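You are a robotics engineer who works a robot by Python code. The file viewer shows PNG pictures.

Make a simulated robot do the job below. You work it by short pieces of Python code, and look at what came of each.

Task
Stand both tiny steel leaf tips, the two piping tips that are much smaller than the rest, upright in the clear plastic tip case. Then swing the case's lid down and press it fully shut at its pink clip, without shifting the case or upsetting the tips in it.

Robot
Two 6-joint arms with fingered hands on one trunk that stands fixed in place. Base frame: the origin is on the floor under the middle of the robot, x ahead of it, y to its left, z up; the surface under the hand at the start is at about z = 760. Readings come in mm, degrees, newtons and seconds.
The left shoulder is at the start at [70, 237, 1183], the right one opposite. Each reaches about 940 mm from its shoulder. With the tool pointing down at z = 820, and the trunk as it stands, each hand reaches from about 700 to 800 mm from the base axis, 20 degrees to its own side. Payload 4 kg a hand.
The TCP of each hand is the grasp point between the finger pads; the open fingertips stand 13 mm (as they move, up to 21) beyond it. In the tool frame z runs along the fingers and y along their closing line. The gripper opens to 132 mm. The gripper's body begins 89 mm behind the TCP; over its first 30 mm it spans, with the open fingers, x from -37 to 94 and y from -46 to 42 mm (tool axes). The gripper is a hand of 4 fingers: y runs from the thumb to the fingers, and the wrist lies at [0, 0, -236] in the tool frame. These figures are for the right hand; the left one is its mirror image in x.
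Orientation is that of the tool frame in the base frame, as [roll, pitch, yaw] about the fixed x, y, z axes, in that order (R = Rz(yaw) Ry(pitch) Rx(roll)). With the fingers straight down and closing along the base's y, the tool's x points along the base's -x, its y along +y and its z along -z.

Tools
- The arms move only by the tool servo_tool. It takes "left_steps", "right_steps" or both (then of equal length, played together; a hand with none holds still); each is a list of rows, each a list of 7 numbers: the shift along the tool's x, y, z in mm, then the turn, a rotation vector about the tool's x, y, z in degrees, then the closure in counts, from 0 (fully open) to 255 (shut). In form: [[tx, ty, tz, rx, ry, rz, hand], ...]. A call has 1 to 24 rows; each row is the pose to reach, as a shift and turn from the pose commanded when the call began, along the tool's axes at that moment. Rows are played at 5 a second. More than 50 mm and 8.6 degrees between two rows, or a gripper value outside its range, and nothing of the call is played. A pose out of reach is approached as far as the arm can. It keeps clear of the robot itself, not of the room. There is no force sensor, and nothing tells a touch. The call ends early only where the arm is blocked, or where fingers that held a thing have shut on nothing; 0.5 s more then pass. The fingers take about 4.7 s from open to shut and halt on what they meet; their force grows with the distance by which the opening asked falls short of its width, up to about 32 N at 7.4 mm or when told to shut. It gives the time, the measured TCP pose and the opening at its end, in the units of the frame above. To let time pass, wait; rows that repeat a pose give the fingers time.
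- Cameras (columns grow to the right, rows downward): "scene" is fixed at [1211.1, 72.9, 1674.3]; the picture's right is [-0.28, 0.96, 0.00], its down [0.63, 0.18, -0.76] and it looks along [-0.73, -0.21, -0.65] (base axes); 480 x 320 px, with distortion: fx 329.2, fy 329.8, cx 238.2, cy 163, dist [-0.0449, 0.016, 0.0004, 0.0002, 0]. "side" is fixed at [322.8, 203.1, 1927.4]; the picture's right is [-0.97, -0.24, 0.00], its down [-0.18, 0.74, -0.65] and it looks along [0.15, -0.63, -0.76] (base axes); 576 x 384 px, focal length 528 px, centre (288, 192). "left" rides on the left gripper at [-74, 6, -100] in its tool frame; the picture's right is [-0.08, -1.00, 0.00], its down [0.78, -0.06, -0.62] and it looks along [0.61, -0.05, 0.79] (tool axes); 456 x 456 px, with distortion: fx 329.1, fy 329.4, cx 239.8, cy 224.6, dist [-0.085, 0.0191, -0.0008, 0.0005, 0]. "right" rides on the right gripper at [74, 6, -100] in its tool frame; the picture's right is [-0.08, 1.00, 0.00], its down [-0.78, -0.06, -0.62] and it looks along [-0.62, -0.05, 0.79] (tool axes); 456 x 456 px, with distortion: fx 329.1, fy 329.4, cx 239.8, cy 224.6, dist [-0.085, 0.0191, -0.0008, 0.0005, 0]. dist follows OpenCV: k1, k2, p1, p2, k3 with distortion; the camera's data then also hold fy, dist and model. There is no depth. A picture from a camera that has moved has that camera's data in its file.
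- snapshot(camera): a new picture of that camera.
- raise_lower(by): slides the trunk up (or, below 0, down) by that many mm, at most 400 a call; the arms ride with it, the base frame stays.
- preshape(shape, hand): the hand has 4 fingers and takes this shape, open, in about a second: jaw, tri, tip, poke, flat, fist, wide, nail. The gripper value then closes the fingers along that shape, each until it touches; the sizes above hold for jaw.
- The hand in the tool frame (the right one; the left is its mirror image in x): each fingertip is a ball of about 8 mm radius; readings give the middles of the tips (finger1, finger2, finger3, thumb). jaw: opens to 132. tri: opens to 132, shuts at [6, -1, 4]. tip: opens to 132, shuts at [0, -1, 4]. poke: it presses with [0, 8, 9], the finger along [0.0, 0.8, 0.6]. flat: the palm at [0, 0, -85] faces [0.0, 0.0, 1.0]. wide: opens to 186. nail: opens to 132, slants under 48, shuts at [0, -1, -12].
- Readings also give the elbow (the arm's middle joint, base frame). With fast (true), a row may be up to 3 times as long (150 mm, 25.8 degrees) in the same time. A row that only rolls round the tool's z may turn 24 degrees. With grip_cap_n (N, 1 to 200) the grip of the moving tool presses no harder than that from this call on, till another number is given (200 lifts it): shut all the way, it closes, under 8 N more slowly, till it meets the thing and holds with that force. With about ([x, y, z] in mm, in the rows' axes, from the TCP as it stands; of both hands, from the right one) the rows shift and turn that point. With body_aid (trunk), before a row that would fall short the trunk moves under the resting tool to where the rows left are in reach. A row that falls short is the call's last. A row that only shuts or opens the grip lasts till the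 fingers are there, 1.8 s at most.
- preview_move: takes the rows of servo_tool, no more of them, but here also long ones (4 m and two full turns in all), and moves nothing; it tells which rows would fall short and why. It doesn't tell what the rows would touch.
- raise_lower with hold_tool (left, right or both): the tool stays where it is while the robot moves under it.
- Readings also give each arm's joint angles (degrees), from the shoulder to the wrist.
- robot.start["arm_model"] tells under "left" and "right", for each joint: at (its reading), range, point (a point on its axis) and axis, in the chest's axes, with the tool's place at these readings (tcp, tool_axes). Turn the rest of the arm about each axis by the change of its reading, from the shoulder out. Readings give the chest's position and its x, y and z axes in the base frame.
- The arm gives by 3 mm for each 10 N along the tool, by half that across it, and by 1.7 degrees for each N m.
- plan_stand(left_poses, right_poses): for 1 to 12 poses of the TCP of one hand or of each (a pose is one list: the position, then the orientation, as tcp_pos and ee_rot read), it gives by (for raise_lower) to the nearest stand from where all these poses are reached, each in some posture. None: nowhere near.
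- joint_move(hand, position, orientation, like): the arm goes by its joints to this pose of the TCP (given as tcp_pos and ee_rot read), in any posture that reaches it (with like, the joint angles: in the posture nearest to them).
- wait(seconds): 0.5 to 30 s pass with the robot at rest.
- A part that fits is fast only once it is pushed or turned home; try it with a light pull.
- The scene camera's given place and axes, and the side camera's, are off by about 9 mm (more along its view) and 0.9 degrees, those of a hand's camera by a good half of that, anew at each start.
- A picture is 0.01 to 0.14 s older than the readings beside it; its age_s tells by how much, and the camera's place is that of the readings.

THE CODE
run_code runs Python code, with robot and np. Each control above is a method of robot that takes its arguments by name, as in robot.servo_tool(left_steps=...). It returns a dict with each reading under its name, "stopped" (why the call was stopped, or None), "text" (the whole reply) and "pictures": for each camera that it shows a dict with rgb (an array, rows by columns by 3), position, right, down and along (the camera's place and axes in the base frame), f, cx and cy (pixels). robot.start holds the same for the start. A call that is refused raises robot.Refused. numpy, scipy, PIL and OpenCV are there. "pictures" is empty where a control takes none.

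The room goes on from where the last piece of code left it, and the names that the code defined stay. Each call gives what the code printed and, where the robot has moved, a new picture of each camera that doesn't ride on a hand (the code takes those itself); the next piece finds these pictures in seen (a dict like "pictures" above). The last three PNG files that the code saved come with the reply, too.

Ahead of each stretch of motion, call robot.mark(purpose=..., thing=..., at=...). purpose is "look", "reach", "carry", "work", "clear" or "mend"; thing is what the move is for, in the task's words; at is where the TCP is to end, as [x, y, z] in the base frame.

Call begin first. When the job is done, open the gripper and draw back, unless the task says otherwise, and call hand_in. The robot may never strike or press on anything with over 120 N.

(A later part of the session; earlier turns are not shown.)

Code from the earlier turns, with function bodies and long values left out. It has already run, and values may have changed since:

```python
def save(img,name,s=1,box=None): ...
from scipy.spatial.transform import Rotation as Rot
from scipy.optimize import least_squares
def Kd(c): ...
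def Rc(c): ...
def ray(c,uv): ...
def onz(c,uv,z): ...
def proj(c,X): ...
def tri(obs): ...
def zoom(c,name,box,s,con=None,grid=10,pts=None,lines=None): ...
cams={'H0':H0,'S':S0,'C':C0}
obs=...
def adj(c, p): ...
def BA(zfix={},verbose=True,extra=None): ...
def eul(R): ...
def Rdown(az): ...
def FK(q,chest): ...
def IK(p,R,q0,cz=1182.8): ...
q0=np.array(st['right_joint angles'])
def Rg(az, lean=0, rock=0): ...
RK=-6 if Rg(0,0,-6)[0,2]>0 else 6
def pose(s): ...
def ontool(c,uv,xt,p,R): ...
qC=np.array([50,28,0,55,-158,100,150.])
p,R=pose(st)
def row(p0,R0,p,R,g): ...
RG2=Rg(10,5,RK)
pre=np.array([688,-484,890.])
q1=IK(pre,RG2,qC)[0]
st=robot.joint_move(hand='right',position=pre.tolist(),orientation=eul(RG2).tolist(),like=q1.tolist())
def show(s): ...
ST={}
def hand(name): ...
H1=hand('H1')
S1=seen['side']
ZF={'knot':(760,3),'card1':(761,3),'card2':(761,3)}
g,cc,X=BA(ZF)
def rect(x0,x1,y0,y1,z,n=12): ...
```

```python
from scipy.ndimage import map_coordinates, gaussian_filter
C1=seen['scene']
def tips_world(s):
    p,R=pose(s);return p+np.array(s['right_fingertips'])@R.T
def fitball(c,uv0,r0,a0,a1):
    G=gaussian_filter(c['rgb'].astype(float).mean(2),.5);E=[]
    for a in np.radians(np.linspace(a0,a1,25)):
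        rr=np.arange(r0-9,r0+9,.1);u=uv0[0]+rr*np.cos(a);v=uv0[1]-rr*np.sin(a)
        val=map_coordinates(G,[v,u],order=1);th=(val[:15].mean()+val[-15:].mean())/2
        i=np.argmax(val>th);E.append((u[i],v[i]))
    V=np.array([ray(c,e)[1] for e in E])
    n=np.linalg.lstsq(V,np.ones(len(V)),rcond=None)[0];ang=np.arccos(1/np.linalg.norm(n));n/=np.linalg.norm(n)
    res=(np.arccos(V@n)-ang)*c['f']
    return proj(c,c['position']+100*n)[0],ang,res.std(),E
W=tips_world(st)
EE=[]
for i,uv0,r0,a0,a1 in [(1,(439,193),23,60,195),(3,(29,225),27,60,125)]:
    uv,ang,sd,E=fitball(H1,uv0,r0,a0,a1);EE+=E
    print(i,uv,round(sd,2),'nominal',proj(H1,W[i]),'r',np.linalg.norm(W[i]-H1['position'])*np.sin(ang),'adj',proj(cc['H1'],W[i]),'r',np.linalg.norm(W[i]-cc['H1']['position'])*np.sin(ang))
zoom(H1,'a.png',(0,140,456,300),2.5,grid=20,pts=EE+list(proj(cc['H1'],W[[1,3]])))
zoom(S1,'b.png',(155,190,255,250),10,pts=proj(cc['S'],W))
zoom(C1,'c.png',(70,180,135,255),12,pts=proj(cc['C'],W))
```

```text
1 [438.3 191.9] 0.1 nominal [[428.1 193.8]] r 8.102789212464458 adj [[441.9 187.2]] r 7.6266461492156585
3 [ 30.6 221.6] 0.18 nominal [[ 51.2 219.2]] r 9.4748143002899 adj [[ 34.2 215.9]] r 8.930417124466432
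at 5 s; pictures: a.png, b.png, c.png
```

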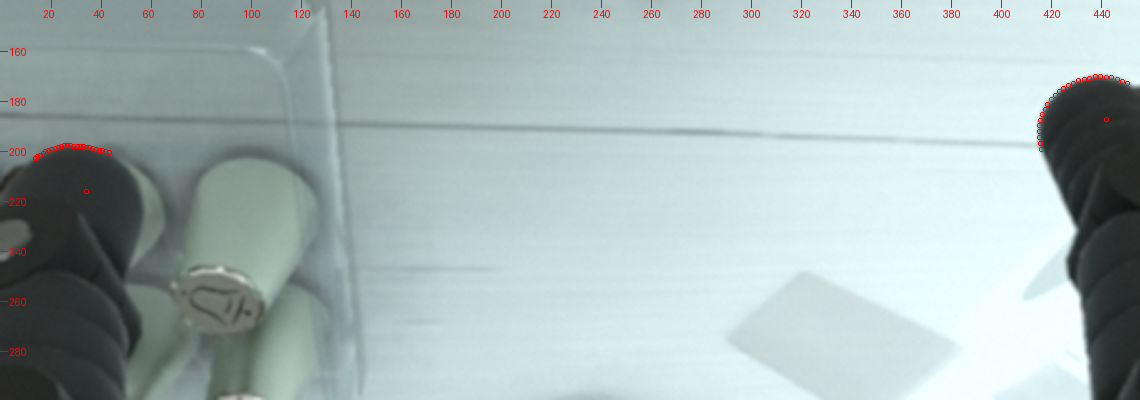

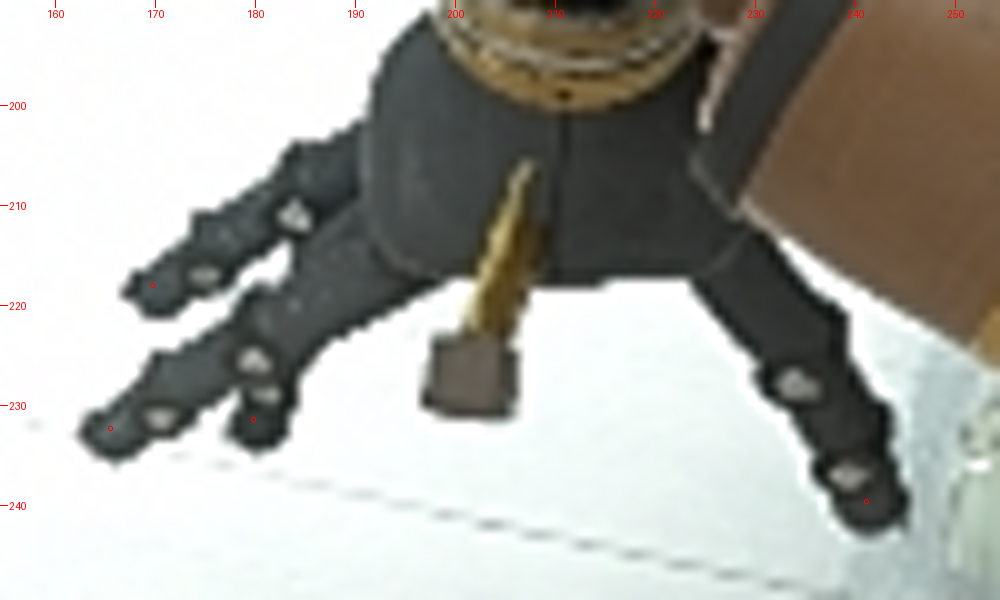

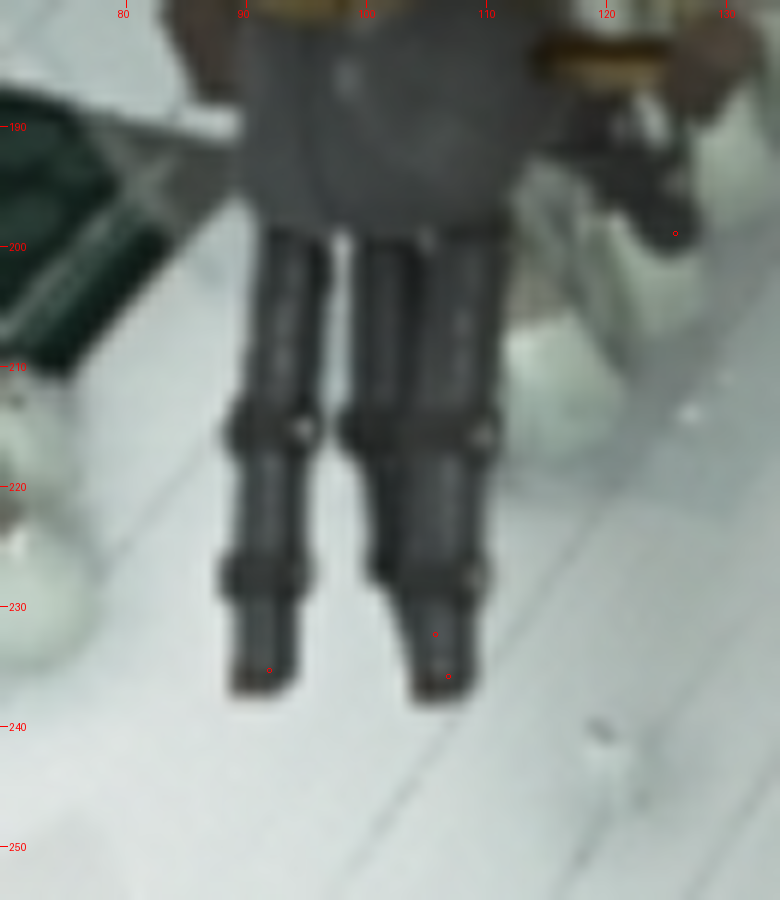

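```python
known=[('H1',W[1],(438.3,191.9),2.),('H1',W[3],(30.6,221.6),3.),
 ('S',W[0],(165.6,232.6),.5),('S',W[2],(170,218.2),.5),('S',W[1],(180,231.6),.5),('S',W[3],(241.5,239.4),.5),
 ('C',W[0],(106.3,235.7),.6),('C',W[2],(91.3,235.2),.6),('C',W[3],(125.2,198.3),.6)]
def extra(g,cc,X): return np.concatenate([(proj(cc[k],w)[0]-uv)/s for k,w,uv,s in known])
ZF={'knot':(760,5)}
g,cc,X=BA(ZF,False,extra)
print({k:np.round(v,2).tolist() for k,v in g.items()})
for n in ['T1top','T2top','F1','F5','B1','B5','K1','K4','card1','card2','card3','card4','knot','clip','L1','L2']:print(n,X[n])
print('T2 base near edge',onz(cc['H1'],(258.5,100.3),760),'left',onz(cc['H1'],(245,113),760),'right',onz(cc['H1'],(271,113),760))
for z in (805,810,815): print(z,'rim outer',onz(cc['H1'],(10,125.7),z),onz(cc['H1'],(110,128.5),z),'inner',onz(cc['H1'],(110,131),z),'side inner',onz(cc['H1'],(129.5,150),z),onz(cc['H1'],(133.5,300),z))
print('floor inner',[onz(cc['H1'],uv,762.5) for uv in [(10,158.5),(95,159.7),(114,172),(117.5,200)]])
print('outer bottom',[onz(cc['H1'],uv,760) for uv in [(146,285),(141,230)]])
print('F5 base',onz(cc['H1'],(99,202.5),762.5))
p,R=pose(st)
for rk in (-6,-7,-8):
    Rr=Rg(10,5,rk)
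    print(rk,IK(np.array([715,-481.4,779.]),Rr,qC)[:2],robot.preview_move(right_steps=[row(p,R,[715,-483,830],Rr,180),row(p,R,[715,-483,779],Rr,180)])['text'])
```

```text
{'H': [0.81, -1.48, 9.77, 0.69, -0.38, -0.24], 'S': [2.02, -4.81, -4.8, 0.04, 0.19, 0.38], 'C': [2.49, 3.51, -0.64, 0.31, 0.65, -0.2]}
T1top [ 397.3 -463.8  791. ]
T2top [ 715.8 -481.4  789.2]
F1 [ 416.6 -569.6  808.9]
F5 [ 603.  -570.3  808.4]
B1 [ 415.9 -616.6  809.3]
B5 [ 602.9 -616.3  808.5]
K1 [ 415.9 -648.3  809.5]
K4 [ 602.3 -647.2  810.3]
card1 [ 532.  -720.6  762.2]
card2 [ 635.9 -722.6  765.7]
card3 [ 528.8 -842.5  763.1]
card4 [ 633.4 -843.8  765. ]
knot [ 387.2 -481.   759.5]
clip [ 509.6 -691.5  973.2]
L1 [ 671.6 -716.   805. ]
L2 [ 713.7 -677.8  805.6]
T2 base near edge [ 715.8 -473.2  760. ] left [ 707.4 -482.2  760. ] right [ 725.4 -481.1  760. ]
805 rim outer [ 575.2 -482.9  805. ] [ 628.  -482.9  805. ] inner [ 627.9 -484.3  805. ] side inner [ 637.4 -494.8  805. ] [ 629.2 -612.5  805. ]
810 rim outer [ 578.  -481.3  810. ] [ 629.3 -481.3  810. ] inner [ 629.2 -482.7  810. ] side inner [ 638.5 -492.9  810. ] [ 630.4 -607.3  810. ]
815 rim outer [ 580.7 -479.7  815. ] [ 630.6 -479.8  815. ] inner [ 630.4 -481.1  815. ] side inner [ 639.5 -491.   815. ] [ 631.7 -602.2  815. ]
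floor inner [array([ 546. , -519.2,  762.5]), array([ 604.3, -518.7,  762.5]), array([ 616.4, -527.7,  762.5]), array([ 616.4, -550.5,  762.5])]
outer bottom [array([ 631. , -639.5,  760. ]), array([ 631.4, -579.2,  760. ])]
F5 base [ 602.5 -553.   762.5]
-6 (array([  64.5,   22.9,    0. ,   19.4, -162.9,   83.3,  147.9]), np.float64(0.00013180834582106373)) every row is in reach
right fingertips at the last pose, as now bent (base frame): [[811.0, -444.0, 803.0], [788.0, -470.0, 782.0], [819.0, -489.0, 799.0], [641.0, -494.0, 768.0]]
-7 (array([  61.6,   23.3,    0. ,   24.6, -161.3,   84.8,  148.7]), np.float64(7.148527031273395e-05)) every row is in reach
right fingertips at the last pose, as now bent (base frame): [[811.0, -444.0, 805.0], [788.0, -470.0, 783.0], [819.0, -489.0, 801.0], [641.0, -494.0, 766.0]]
-8 (array([  59.5,   23.7,    0. ,   28.3, -159.9,   85.6,  149.3]), np.float64(4.923738787005264e-05)) every row is in reach
right fingertips at the last pose, as now bent (base frame): [[811.0, -444.0, 807.0], [788.0, -470.0, 784.0], [819.0, -490.0, 803.0], [641.0, -494.0, 765.0]]
at 5 s; pictures: scene, side
```

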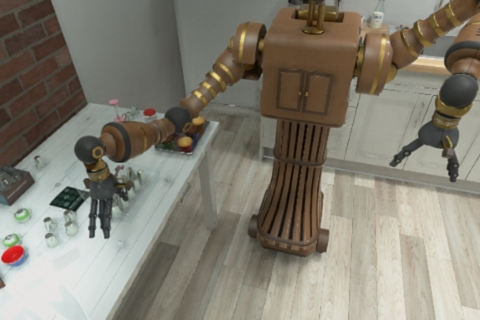

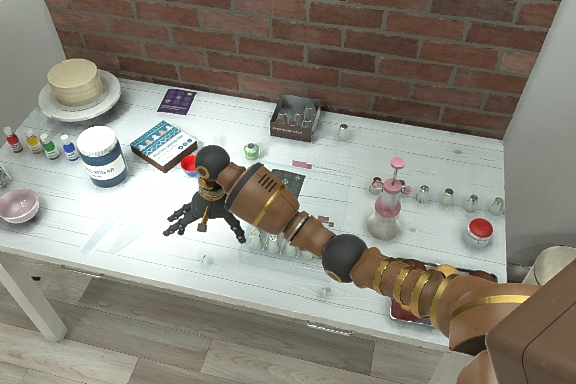

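```python
print('bottom outer',onz(cc['H1'],(10,125.7),760),onz(cc['H1'],(110,128.5),760),'inner',onz(cc['H1'],(110,131),762))
for z in (800,805,810): print(z,'rim',[onz(cc['H1'],uv,z) for uv in [(10,158.5),(95,159.7),(114,172),(117.5,200)]])
from scipy.spatial.transform import Slerp
CMD={'p':pre.copy(),'R':RG2.copy(),'g':0}
def play(poses,preview=False,**kw):
    global st
    rows=[row(CMD['p'],CMD['R'],p,R,float(gg)) for p,R,gg in poses]
    rows=[[float(v) for v in r_] for r_ in rows]
    if preview: print(robot.preview_move(right_steps=rows)['text']);return
    st=robot.servo_tool(right_steps=rows,**kw)
    CMD.update(p=np.array(poses[-1][0],float),R=poses[-1][1],g=poses[-1][2])
    show(st);p,R=pose(st);print('err',p-CMD['p'],Rot.from_matrix(R@CMD['R'].T).as_rotvec(degrees=True))
def line(p1,R1,g1,n,ease=True):
    p0,R0,g0=CMD['p'],CMD['R'],CMD['g'];sl=Slerp([0,1],Rot.from_matrix([R0,R1]));out=[]
    for i in range(1,n+1):
        t=i/n;s=(t*t*(3-2*t)*.6+.4*t) if ease else t
        out.append((p0+(np.array(p1)-p0)*s,sl(min(s,1)).as_matrix(),g0+(g1-g0)*t))
    return out
RG2=Rg(10,5,-6.5)
play(line([715,-484,820],RG2,188,16))
H2=hand('H2');zoom(H2,'a.png',(0,0,456,456),2.3,grid=20)
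```

```text
bottom outer [ 550.6 -496.8  760. ] [ 616.5 -496.9  760. ] inner [ 616.9 -498.   762. ]
800 rim [array([ 567.5, -503.6,  800. ]), array([ 616.1, -503.2,  800. ]), array([ 626.1, -510.7,  800. ]), array([ 626.1, -529.7,  800. ])]
805 rim [array([ 570.4, -501.6,  805. ]), array([ 617.6, -501.2,  805. ]), array([ 627.4, -508.5,  805. ]), array([ 627.4, -527. ,  805. ])]
810 rim [array([ 573.2, -499.5,  810. ]), array([ 619.2, -499.1,  810. ]), array([ 628.7, -506.2,  810. ]), array([ 628.7, -524.2,  810. ])]
clock: 8.8
right_tcp_pos: [715.3, -485.1, 818.7]
right_ee_rot: [173.7, -5.0, 100.0]
right_grip_width: 33.3
right_shape: tip
right_fingertips: [[23.6, 101.1, -11.2], [0.4, 17.7, 2.0], [-22.8, 100.8, -10.7], [-0.4, -23.8, 1.9]]
right_joint angles: [62.0, 24.1, 0.0, 30.7, -161.4, 91.9, 150.1]
right_elbow: [374.0, -381.1, 1058.3]
right joints allow a turn about the tool's z of: [20.0, -320.0]
trunk travel left (down, up): [-665.0, 275.0]
chest position: [0.4, -1.4, 1182.6]
chest axes: [[1.0, -0.0001, -0.0004], [0.0001, 1.0, 0.0], [0.0004, 0.0, 1.0]] | stopped: None
err [ 0.3 -1.1 -1.3] [-0.   0.2  0. ]
at 9 s; pictures: scene, side, a.png
```

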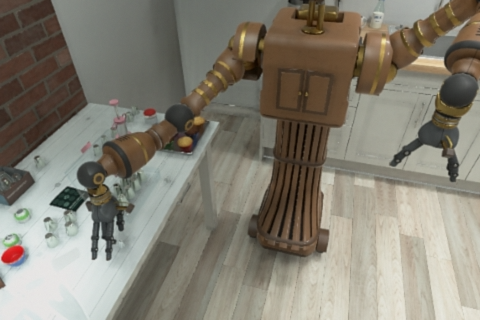

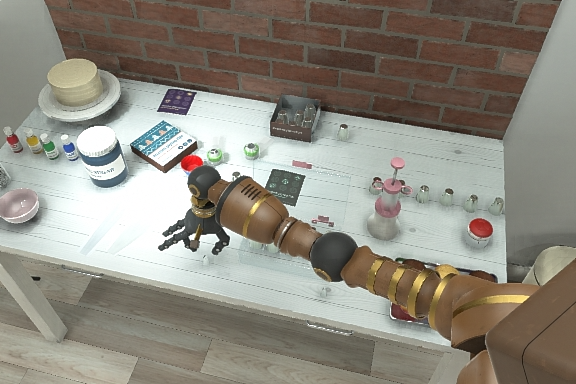

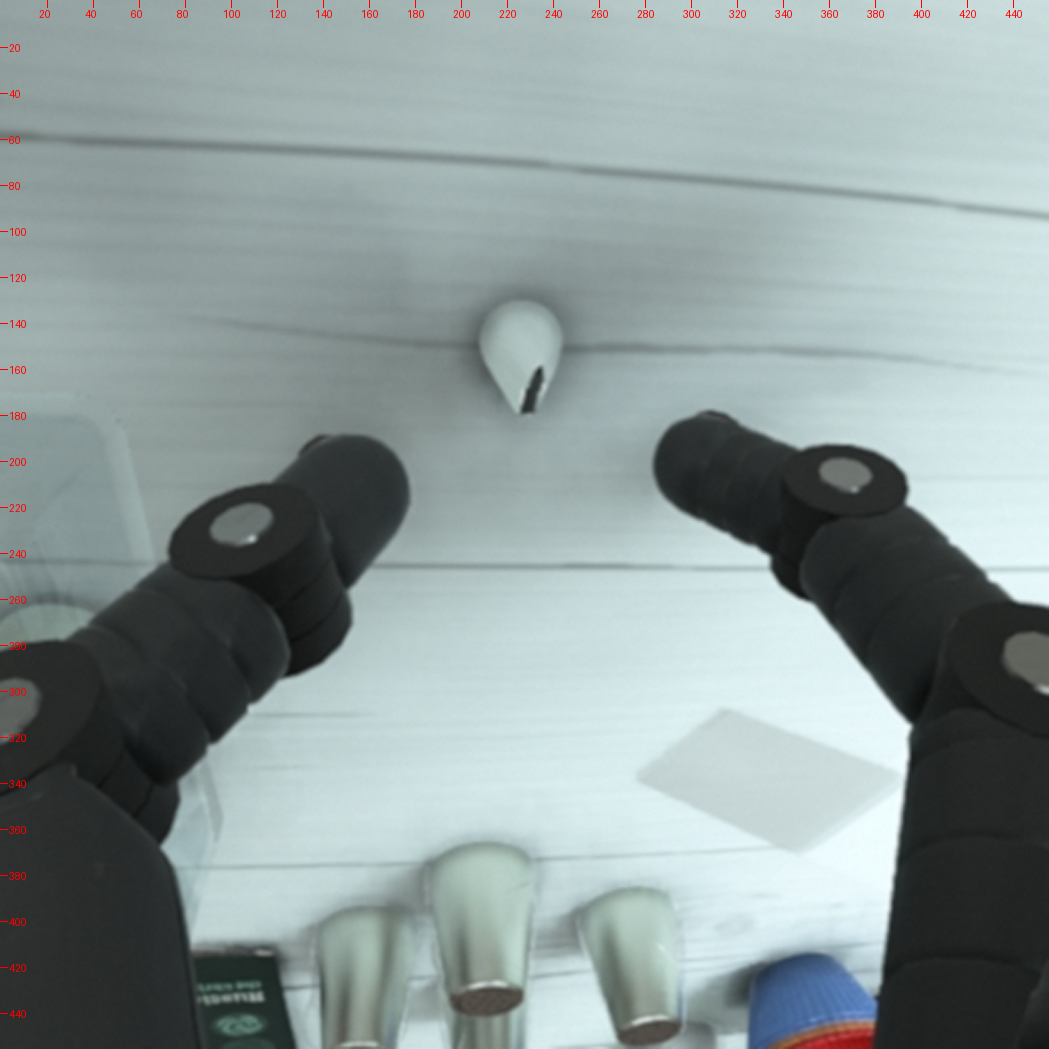

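```python
rr=robot.snapshot(camera='right');print([k for k in rr]);H2b=rr['pictures']['right']
print(H2['position'],H2b['position'],H2['age_s'],H2b['age_s'])
for h in (H2,H2b):
    for uv0,r0,a0,a1 in [((306,202),22,110,240),((151,214),26,-30,90)]:
        uv,ang,sd,E=fitball(h,uv0,r0,a0,a1);print(uv,np.degrees(ang),round(sd,2))
cams['H2']=H2b
obs['T2top']['H2']=(230.5,169.5);obs['L2']['H2']=(211,433.5);obs['L3']['H2']=(281.3,447.3);obs['card2']['H2']=(119.5,413)
g,cc,X=BA(ZF,False,extra);print({k:np.round(v,2).tolist() for k,v in g.items()},X['T2top'])
p,R=pose(st)
print('fingertips proj',proj(cc['H2'],tips_world(st)[[1,3]]))
for nm,uv,xt in [('f tip',(306,202),0),('t tip',(151,214),0),('f DIP',(366.5,205.5),10),('f PIP',(448,286),11),('t DIP',(104,227),11.5),('t PIP',(0,310),12.5)]:
    print(nm,ontool(cc['H2'],uv,xt,p,R))
print('T2 base',onz(cc['H2'],(226.5,129.8),760),onz(cc['H2'],(207.7,147),760),onz(cc['H2'],(244,147),760))
zoom(H2b,'a.png',(0,0,456,456),2.3,grid=20)
zoom(H2b,'b.png',(190,115,265,190),12)
zoom(seen['side'],'c.png',(150,205,250,275),10,pts=proj(cc['S'],tips_world(st)))
```

```text
['stopped', 'text', 'taken', 'pictures']
[ 698.5 -422.1  925.7] [ 698.5 -422.1  925.7] 0.116 0.116
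[305.3 201.6] 3.698360986274769 0.16
[152.4 213.6] 4.223842192711239 0.13
[305.2 201.6] 3.68675490901997 0.17
[152.4 213.6] 4.232751534836213 0.13
{'H': [0.66, -1.44, 9.98, 0.69, -0.39, -0.25], 'S': [2.5, -4.61, -4.25, 0.03, 0.22, 0.39], 'C': [2.49, 3.48, -0.2, 0.31, 0.66, -0.19]} [ 715.6 -481.3  789.4]
fingertips proj [[286.5 206.1]
 [170.6 215.8]]
f tip [ 0.  25.   4.2]
t tip [  0.  -31.2   3.2]
f DIP [ 10.   39.6 -13.5]
f PIP [ 11.   47.8 -46.3]
t DIP [ 11.5 -38.3 -17.6]
t PIP [ 12.5 -53.9 -47.6]
T2 base [ 715.5 -473.4  760. ] [ 706.8 -482.4  760. ] [ 724.8 -481.6  760. ]
at 9 s; pictures: a.png, b.png, c.png
```

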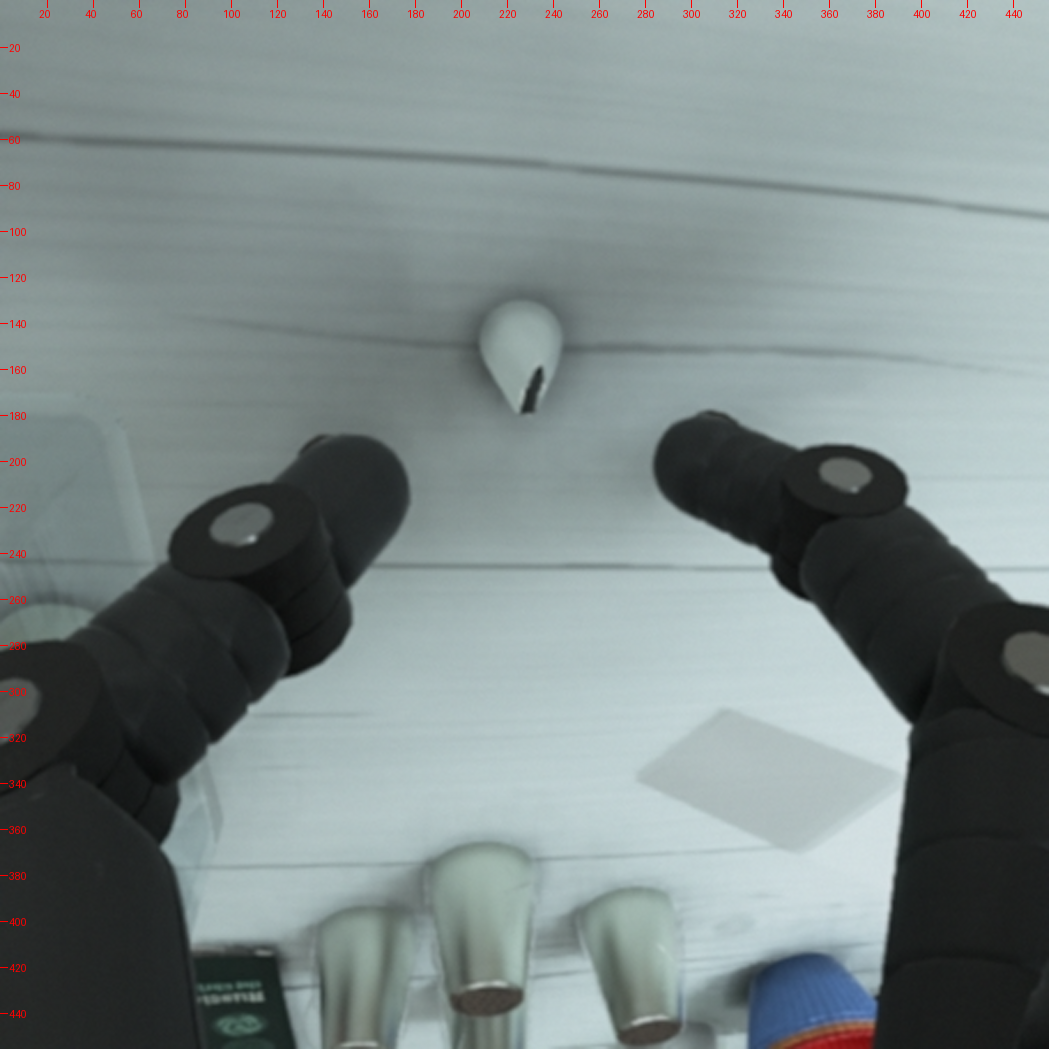

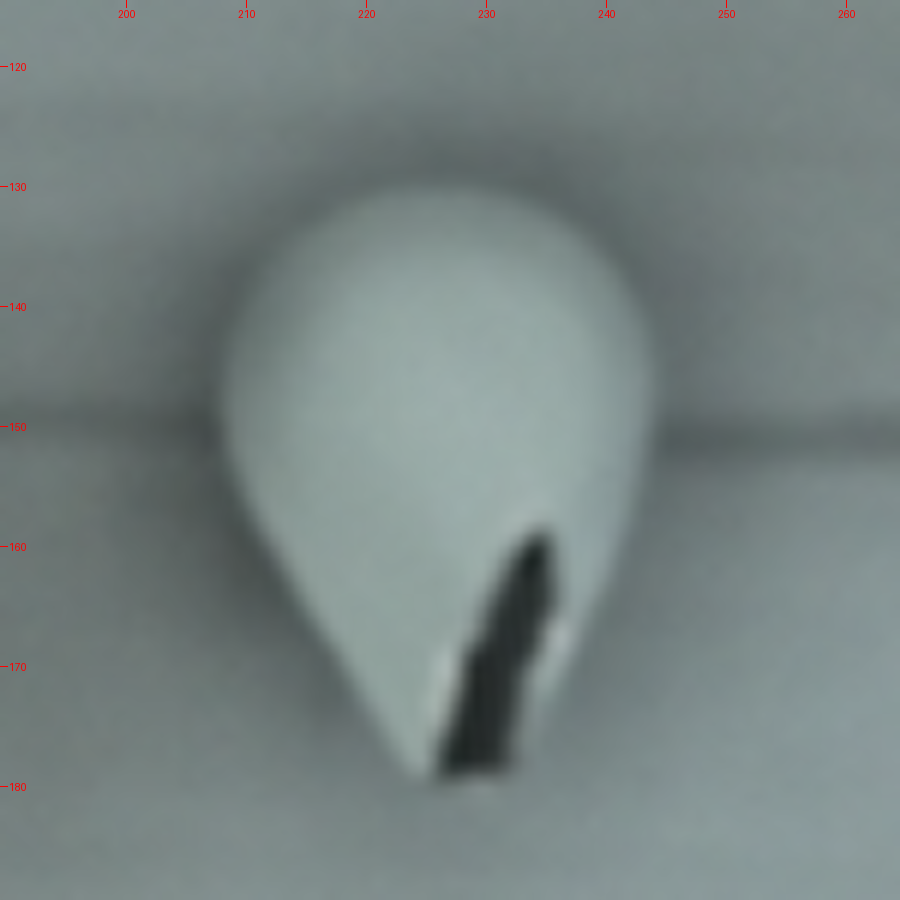

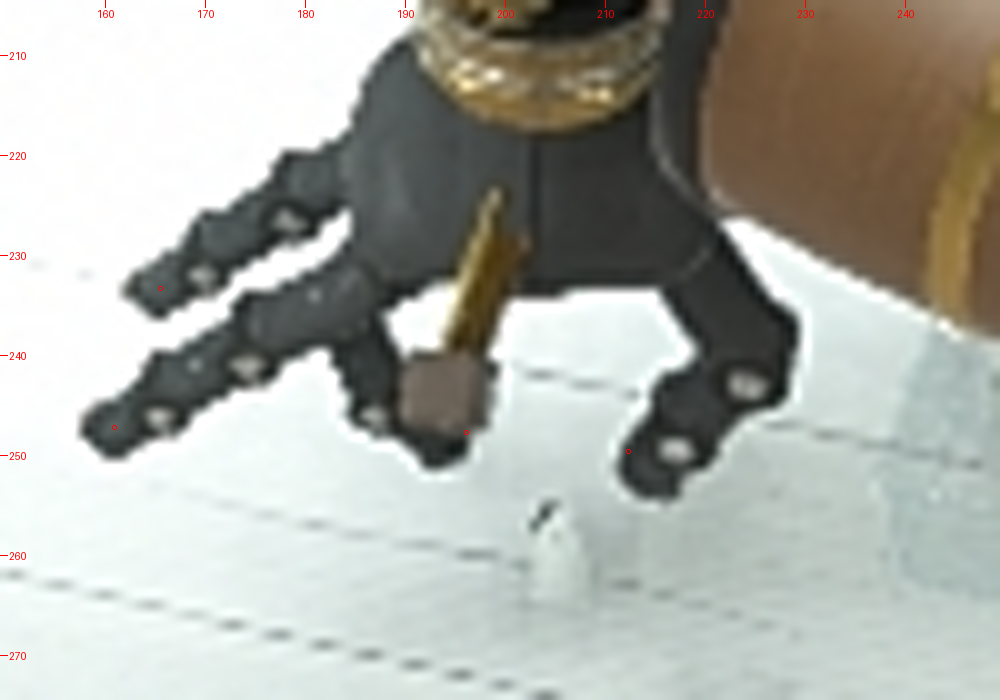

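```python
OFF=np.array([-0.1,-1.0,-1.0])
PIN=np.array([0,-1.5,4.3])
tgt=np.array([715.7,-481.8,775.7])-RG2@PIN-OFF;print(tgt)
L=line(tgt,RG2,200,7);play(L,preview=True);play(L)
H3=hand('H3');zoom(H3,'a.png',(100,100,360,300),4.5,grid=20)
c3=adj(H3,g['H']);p,R=pose(st)
print(proj(c3,[[715.7,-481.8,z] for z in (760,775.7,789.4)]),proj(c3,p+R@PIN))
```

```text
[ 716.9 -481.   781.1]
every row is in reach
right fingertips at the last pose, as now bent (base frame): [[811.0, -443.0, 805.0], [735.0, -478.0, 781.0], [819.0, -488.0, 801.0], [694.0, -485.0, 776.0]]
clock: 10.7
right_tcp_pos: [716.7, -479.7, 779.7]
right_ee_rot: [173.6, -5.0, 100.0]
right_grip_width: 28.2
right_shape: tip
right_fingertips: [[23.6, 101.1, -11.2], [0.0, 22.0, 5.4], [-22.8, 100.8, -10.7], [-0.6, -24.2, 3.6]]
right_joint angles: [64.1, 22.9, 0.0, 20.4, -162.6, 83.7, 148.2]
right_elbow: [382.0, -375.4, 1068.7]
right joints allow a turn about the tool's z of: [20.0, -320.0]
trunk travel left (down, up): [-665.0, 275.0]
chest position: [0.4, -1.4, 1182.6]
chest axes: [[1.0, -0.0001, -0.0004], [0.0001, 1.0, 0.0], [0.0004, 0.0, 1.0]] | stopped: None
err [-0.2  1.3 -1.4] [-0.   0.1  0. ]
[[229.1 190. ]
 [232.7 210.1]
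 [236.5 231.7]] [[232.9 203.9]]
at 11 s; pictures: scene, side, a.png
```

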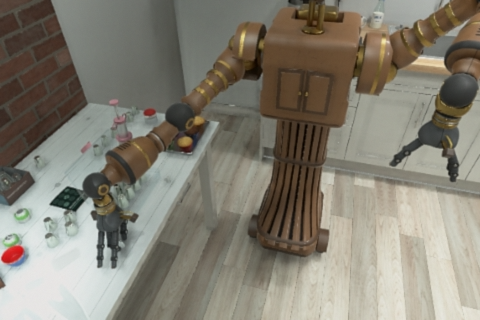

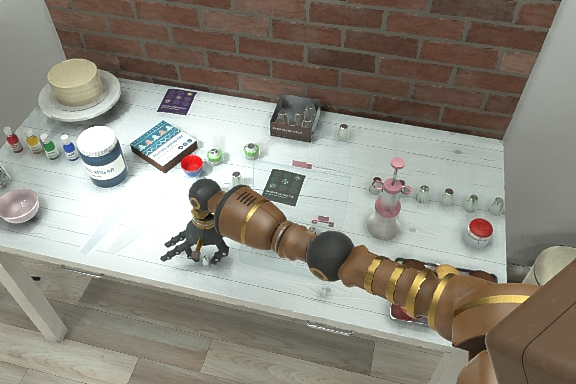

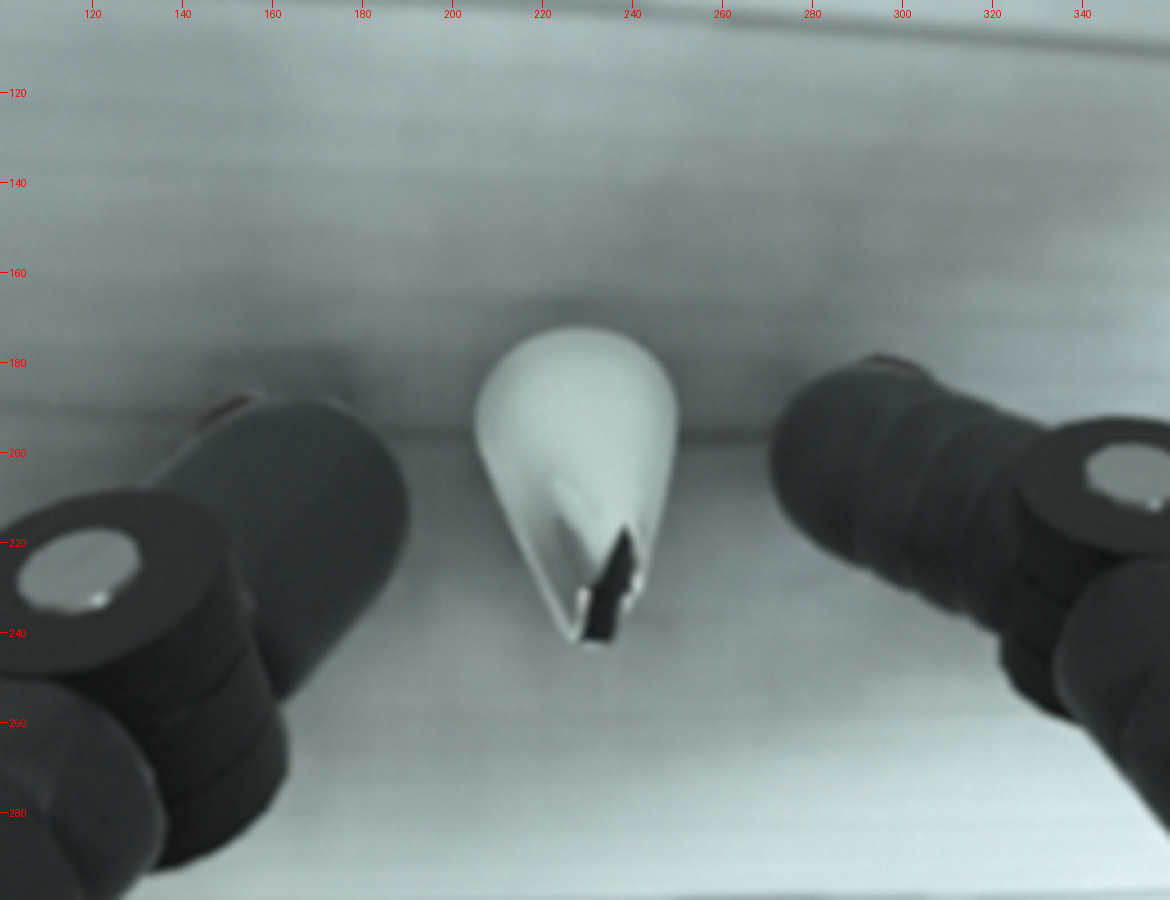

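```python
t2=CMD['p']+np.array([-0.2,-0.9,0.2])
play([(t2,RG2,200),(t2,RG2,255),(t2,RG2,255)],grip_cap_n=4)
H4=hand('H4');zoom(H4,'a.png',(100,100,360,300),4.5,grid=20)
```

```text
clock: 12.8
right_tcp_pos: [716.7, -480.4, 780.8]
right_ee_rot: [173.6, -5.0, 100.0]
right_grip_width: 7.8
right_shape: tip
right_fingertips: [[23.0, 91.7, -3.7], [-0.4, 9.9, 5.2], [-23.2, 92.2, -2.6], [-0.3, -14.5, 2.8]]
right_joint angles: [64.9, 22.9, 0.0, 19.1, -162.9, 83.2, 147.9]
right_elbow: [385.7, -377.0, 1070.1]
right joints allow a turn about the tool's z of: [20.0, -320.0]
trunk travel left (down, up): [-665.0, 275.0]
chest position: [0.4, -1.4, 1182.6]
chest axes: [[1.0, -0.0001, -0.0003], [0.0001, 1.0, 0.0], [0.0003, 0.0, 1.0]] | stopped: None
err [ 0.   1.5 -0.5] [-0.   0.1  0. ]
at 13 s; pictures: scene, side, a.png
```

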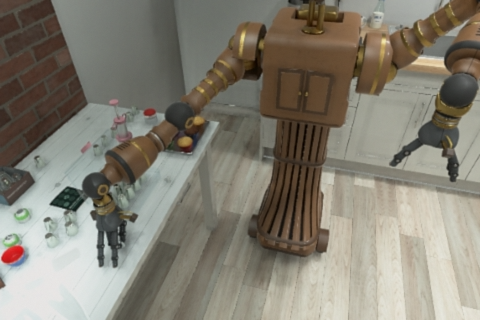

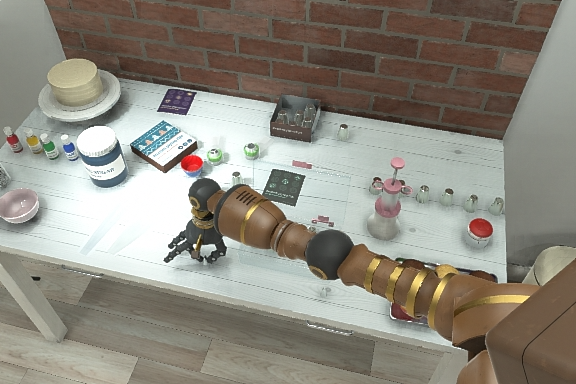

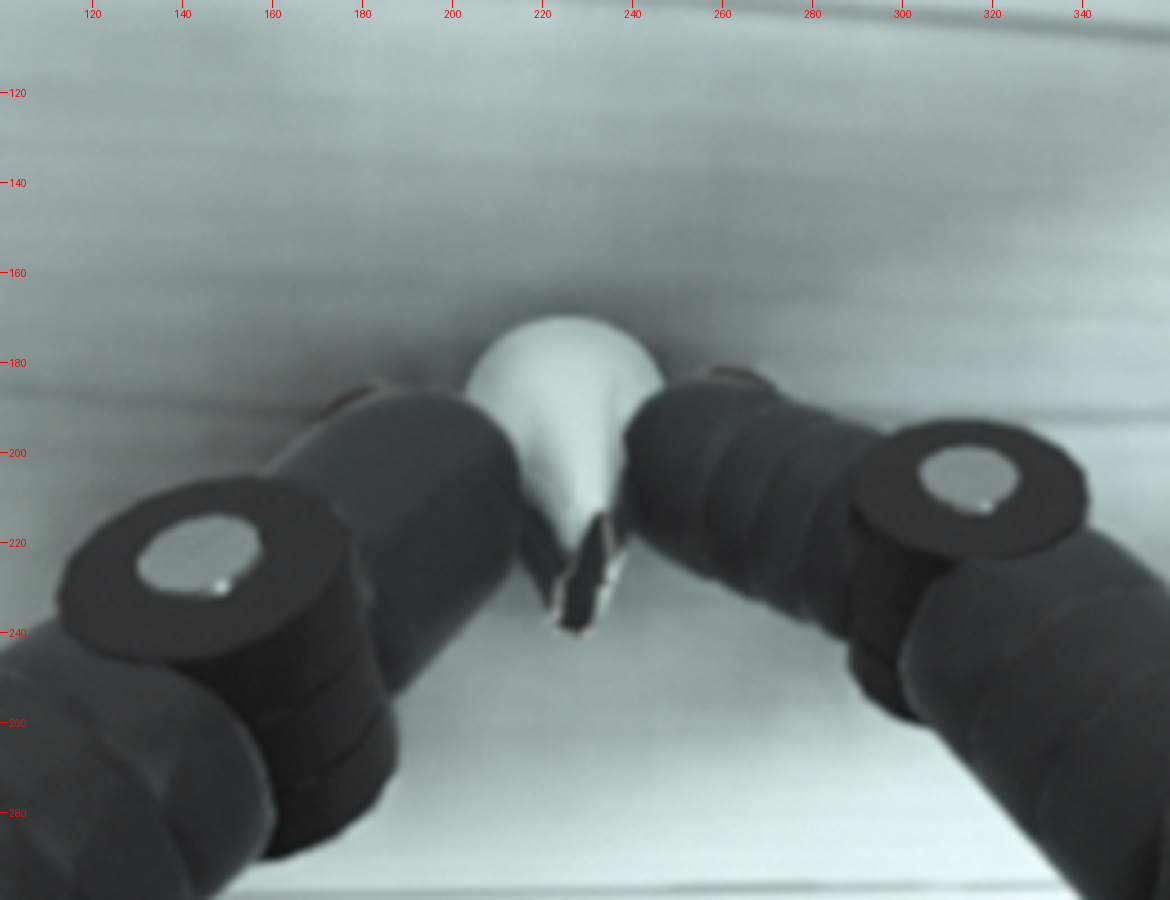

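```python
from math import comb
def bez(ctrl,R1,g1,n,gfun=None,rfun=None):
    P_=np.array([CMD['p']]+[np.array(c,float) for c in ctrl]);k=len(P_)-1
    tt=np.linspace(0,1,400);B=sum(comb(k,i)*(tt**i*(1-tt)**(k-i))[:,None]*P_[i] for i in range(k+1))
    d=np.r_[0,np.cumsum(np.linalg.norm(np.diff(B,axis=0),axis=1))];d/=d[-1]
    sl=Slerp([0,1],Rot.from_matrix([CMD['R'],R1]));out=[]
    for i in range(1,n+1):
        t=i/n;s=min(1,t*t*(3-2*t)*.7+.3*t)
        out.append((np.array([np.interp(s,d,B[:,j]) for j in range(3)]),sl(rfun(s) if rfun else s).as_matrix(),gfun(t) if gfun else CMD['g']+(g1-CMD['g'])*t))
    return out
pg2=pose(st)
robot.mark(purpose='carry',thing='far tiny steel leaf tip',at=[580,-522,783])
L=bez([[716,-482,850],[712,-486,862],[650,-515,856],[581,-522,846]],RG2,255,14)
for p_,R_,_ in L: print(p_,IK(p_,R_,qC)[0])
play(L,preview=True);play(L)
H5=hand('H5');zoom(H5,'a.png',(0,0,456,456),2.3,grid=20)
zoom(H5,'b.png',(0,40,456,300),2.6,grid=20,con=(110,230))
zoom(seen['side'],'c.png',(190,190,330,290),7,pts=proj(cc['S'],tips_world(st)))
```

```text
[ 716.6 -481.9  787.5] [  63.3   23.2    0.    22.9 -162.2   85.2  148.5]
[ 716.4 -482.   797.4] [  62.5   23.4    0.    26.  -161.8   87.5  149.2]
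[ 715.7 -482.4  810.2] [  61.8   23.8    0.    29.4 -161.4   90.1  149.9]
[ 713.5 -483.6  825.2] [  61.    24.3    0.    33.3 -160.8   93.2  150.7]
[ 706.9 -486.9  840.4] [  59.3   25.2    0.    38.6 -159.6   96.8  151.6]
[ 693.1 -492.8  850.3] [  56.1   26.9    0.    45.4 -157.3  100.6  152.8]
[ 675.8 -499.4  853.8] [  52.3   29.     0.    51.9 -154.3  103.5  154.1]
[ 658.  -505.4  854.2] [  48.5   31.1    0.    57.5 -151.1  105.5  155.5]
[ 640.5 -510.5  853.2] [  44.9   33.3    0.    62.5 -147.8  106.8  157. ]
[ 624.1 -514.7  851.6] [  41.5   35.5    0.    66.7 -144.6  107.6  158.6]
[ 609.3 -517.8  849.9] [  38.4   37.5    0.    70.4 -141.6  107.9  160.1]
[ 596.7 -520.   848.2] [  35.8   39.3    0.    73.3 -138.9  107.9  161.5]
[ 587.1 -521.3  846.9] [  33.7   40.7    0.    75.5 -136.8  107.8  162.6]
[ 581. -522.  846.] [  32.4   41.7    0.    76.9 -135.5  107.6  163.3]
every row is in reach
right fingertips at the last pose, as now bent (base frame): [[667.0, -485.0, 861.0], [591.0, -520.0, 842.0], [675.0, -530.0, 857.0], [568.0, -524.0, 841.0]]
clock: 14.1
right_tcp_pos: [709.7, -486.0, 832.6]
right_ee_rot: [173.6, -4.9, 100.0]
right_grip_width: 0.0
right_shape: tip
right_fingertips: [[23.5, 100.8, -11.1], [-0.5, 4.2, 5.4], [-22.1, 101.9, -10.8], [-0.4, -9.8, 2.8]]
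right_joint angles: [59.9, 24.7, 0.0, 36.6, -160.3, 95.6, 151.3]
right_elbow: [366.2, -387.2, 1046.6]
right joints allow a turn about the tool's z of: [20.0, -320.0]
trunk travel left (down, up): [-665.0, 275.0]
chest position: [-0.0, -1.6, 1182.6]
chest axes: [[1.0, -0.0001, 0.0], [0.0001, 1.0, 0.0001], [0.0, -0.0001, 1.0]]
stopped in row 5 (right hand): the held thing left the tool; the commanded pose is now the measured one | stopped: stopped in row 5 (right hand): the held thing left the tool; the commanded pose is now the measured one
err [128.7  36.  -13.4] [-0.1  0.1  0. ]
at 14 s; pictures: scene, side, a.png, b.png, c.png
```

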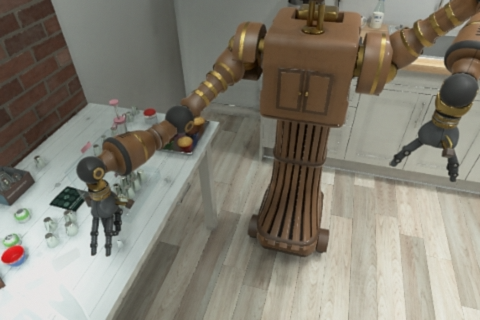

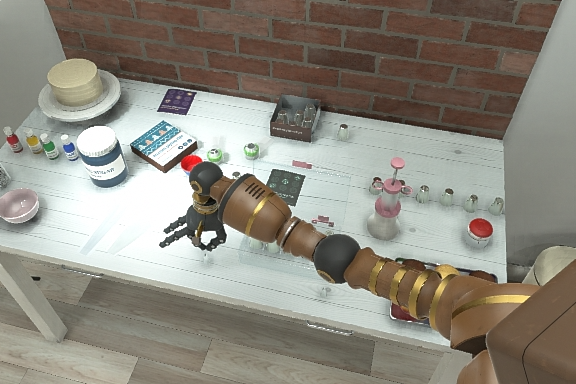

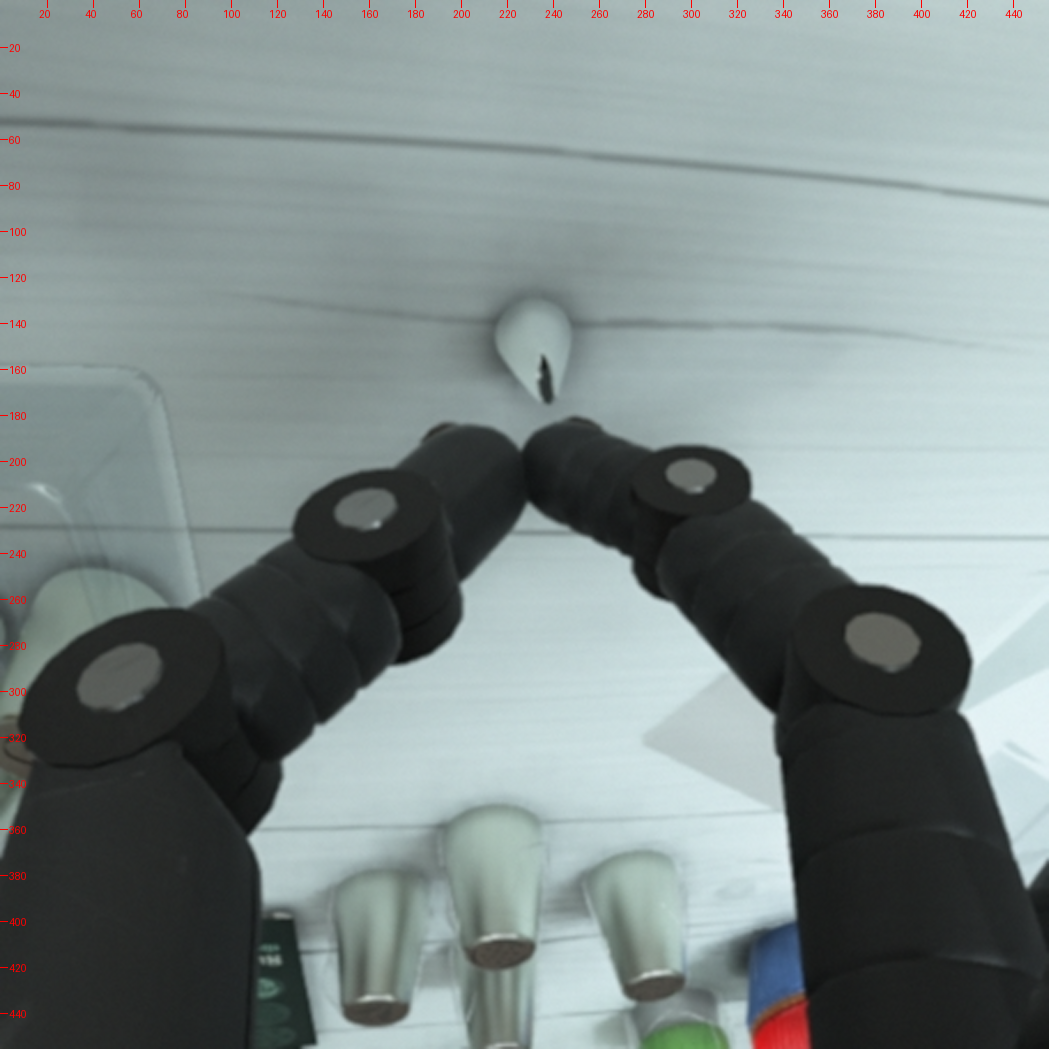

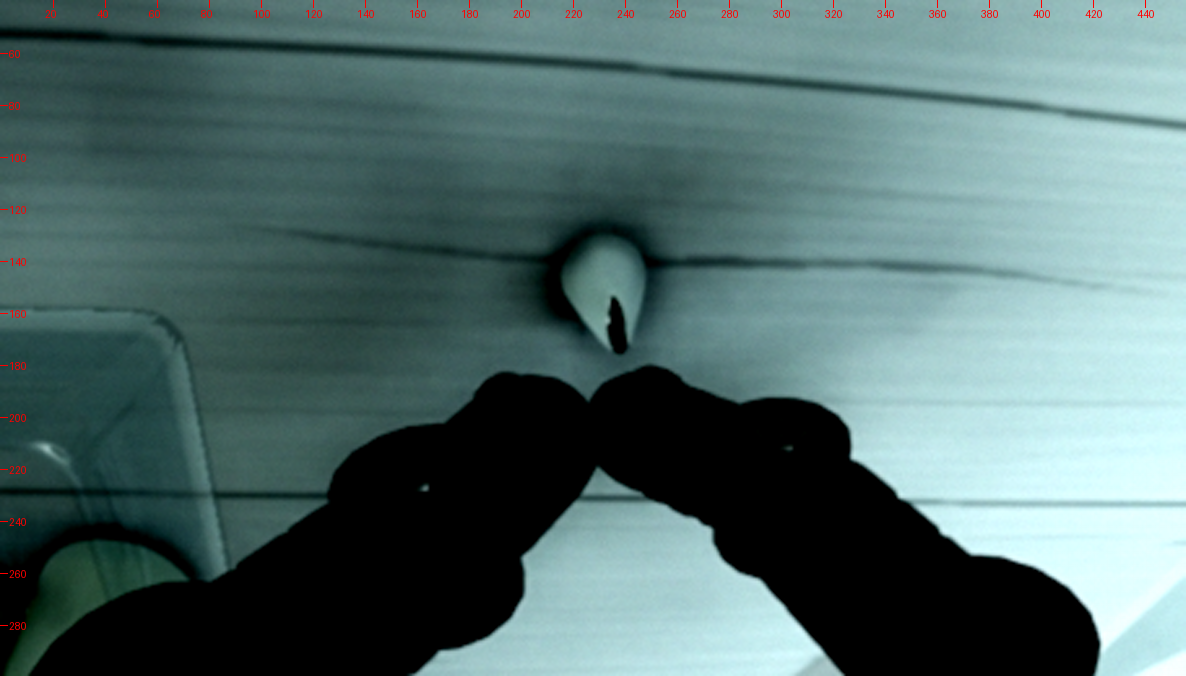

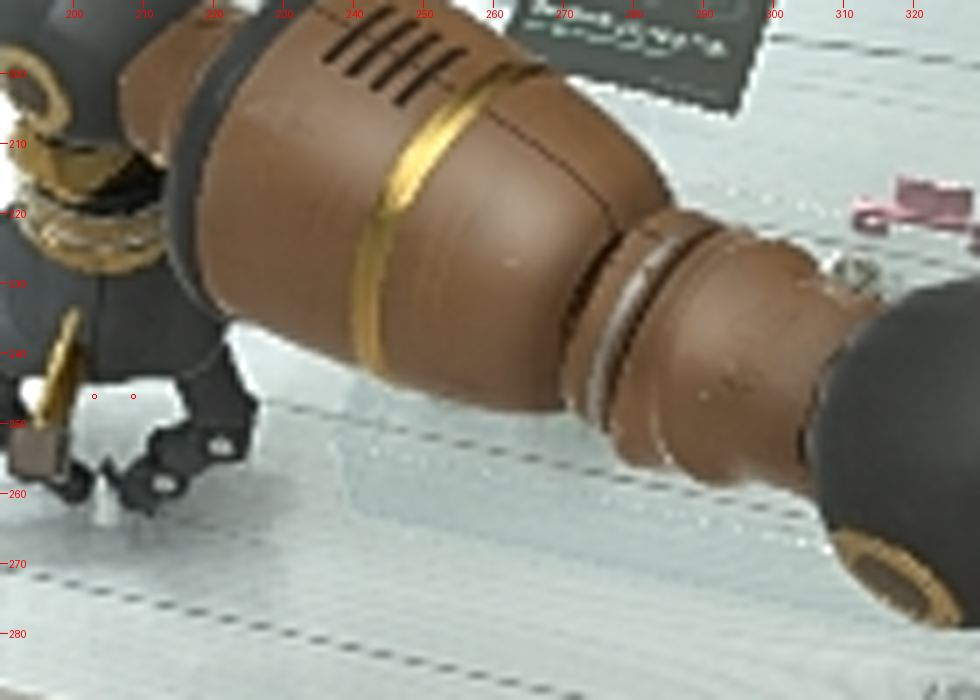

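```python
p,R=pose(st);CMD.update(p=p.copy(),R=R.copy(),g=255)
# table height from the base circle of the tip seen in three pictures
obs['T2top']['H3']=(234.5,231)
obs['L1']['H5']=(162.5,438.5);obs['L2']['H5']=(217,413);obs['L3']['H5']=(283.5,428);obs['card2']['H5']=(126.3,397)
known+= [('H2',None,None,None)][:0]
g,cc,X=BA(ZF,False,extra);print({k:np.round(v,2).tolist() for k,v in g.items()},X['T2top'])
edge={'H1':[(258.5,100.3),(245,113),(271,113)],'H2':[(226.5,129.8),(207.7,147),(244,147)],'H3':[(228,172),(205,191),(250.2,191)]}
def f(x): return [np.linalg.norm(onz(cc[k],uv,x[2])[:2]-x[:2])-x[3] for k in edge for uv in edge[k]]
s=least_squares(f,[716,-482,760,9]);print('base',np.round(s.x,2).tolist(),np.round(s.fun,2).tolist())
# plank seam seen in H1,H2,H5
for z in (756,758,760,762,764):
    print(z,[round(onz(cc[k],uv,z)[1],1) for k,uv in [('H1',(240,191.3)),('H2',(230,245.3)),('H5',(240,230.7))]],[round(onz(cc[k],uv,z)[1],1) for k,uv in [('H1',(272,116.3)),('H2',(245,151)),('H3',(252,196.8))]])
print('now base',[onz(cc['H5'],uv,760) for uv in [(232,129.7),(215,146),(247.7,146)]])
a,b=onz(cc['H5'],(235.8,153.5),789),onz(cc['H5'],(238,175),789);print(a,b,np.degrees(np.arctan2(*(a-b)[1::-1])))
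zoom(H5,'a.png',(195,115,270,190),12)
zoom(S1,'b.png',(308,278,338,304),30)
qD=np.array(st['right_joint angles'])
for p_,az,ln,rk in [([715,-485,775],100,-7,-4.5),([715,-485,775],100,-8,-5),([576,-527,842],10,-7,-4.5),([576,-527,777],10,-7,-4.5),([600,-510,845],140,-7,-4.5),([520,-520,845],165,-7,-4.5),([443,-521,842],180,-7,-4.5),([443,-521,777],180,-7,-4.5)]:
    qq=qD.copy();qq[6]=160-az
    if p_[0]<530: qq[:]=[0,60,0,98,-115,92,10]
    print(p_,az,IK(np.array(p_,float),Rg(az,ln,rk),qq))
```

```text
{'H': [1.11, -1.39, 9.99, 0.7, -0.36, -0.23], 'S': [2.22, -5.01, -4.14, 0.05, 0.2, 0.38], 'C': [1.98, 3.74, -0.09, 0.3, 0.63, -0.2]} [ 715.5 -481.2  789.7]
base [715.42, -480.91, 764.4, 8.79] [-0.2, -0.16, 0.28, 0.08, 0.02, -0.05, 0.13, 0.15, -0.22]
756 [np.float64(-544.2), np.float64(-545.4), np.float64(-545.0)] [np.float64(-484.4), np.float64(-485.1), np.float64(-486.6)]
758 [np.float64(-543.2), np.float64(-543.9), np.float64(-543.7)] [np.float64(-483.9), np.float64(-484.4), np.float64(-485.5)]
760 [np.float64(-542.1), np.float64(-542.4), np.float64(-542.3)] [np.float64(-483.4), np.float64(-483.7), np.float64(-484.5)]
762 [np.float64(-541.1), np.float64(-540.9), np.float64(-541.0)] [np.float64(-482.9), np.float64(-482.9), np.float64(-483.4)]
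764 [np.float64(-540.1), np.float64(-539.4), np.float64(-539.6)] [np.float64(-482.4), np.float64(-482.2), np.float64(-482.3)]
now base [array([ 714.9, -478.4,  760. ]), array([ 706.4, -487.7,  760. ]), array([ 724.1, -486.9,  760. ])]
[ 714.1 -480.5  789. ] [ 716.  -491.1  789. ] 100.16727511079189
[715, -485, 775] 100 (array([  62.2,   23.3,    0. ,   22.7, -161.8,   83.4,   57.6]), np.float64(3.9275970377161924e-05), array([ 376. , -378.6, 1057.5]))
[715, -485, 775] 100 (array([  60.6,   23.8,    0. ,   25.4, -160.1,   84. ,   57.7]), np.float64(2.5680874478088495e-05), array([ 371.4, -381.1, 1049.6]))
[576, -527, 842] 10 (array([  29.3,   38.8,    0. ,   84.3, -149. ,  108.7,  163.6]), np.float64(2.9771659367220332e-05), array([ 234.3, -461.3,  954.9]))
[576, -527, 777] 10 (array([  25.4,   36.2,    0. ,   79.9, -151.6,  100.7,  162.2]), np.float64(2.846171809813359e-05), array([ 222.5, -448.4,  935.2]))
[600, -510, 845] 140 (array([  40.2,   36.3,    0. ,   67.3, -142.2,  111.7,   28.8]), np.float64(2.6302963057606125e-05), array([ 280.5, -448.7,  982.5]))
[520, -520, 845] 165 (array([  26.4,   46.7,    0. ,   82.5, -127.4,  114.2,   12.1]), np.float64(2.4131065861269912e-05), array([ 207.6, -497.4,  976.7]))
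[443, -521, 842] 180 (array([   7.4,   63.4,    0. ,   96.6, -108. ,  104. ,    7.4]), np.float64(6.5600457145267735e-06), array([ 121.8, -557.2, 1028. ]))
[443, -521, 777] 180 (array([   5.2,   56.5,    0. ,   92.4, -116. ,  100.8,    2.8]), np.float64(9.710682749247023e-06), array([ 119.4, -535.5,  988.9]))
at 14 s; pictures: a.png, b.png
```

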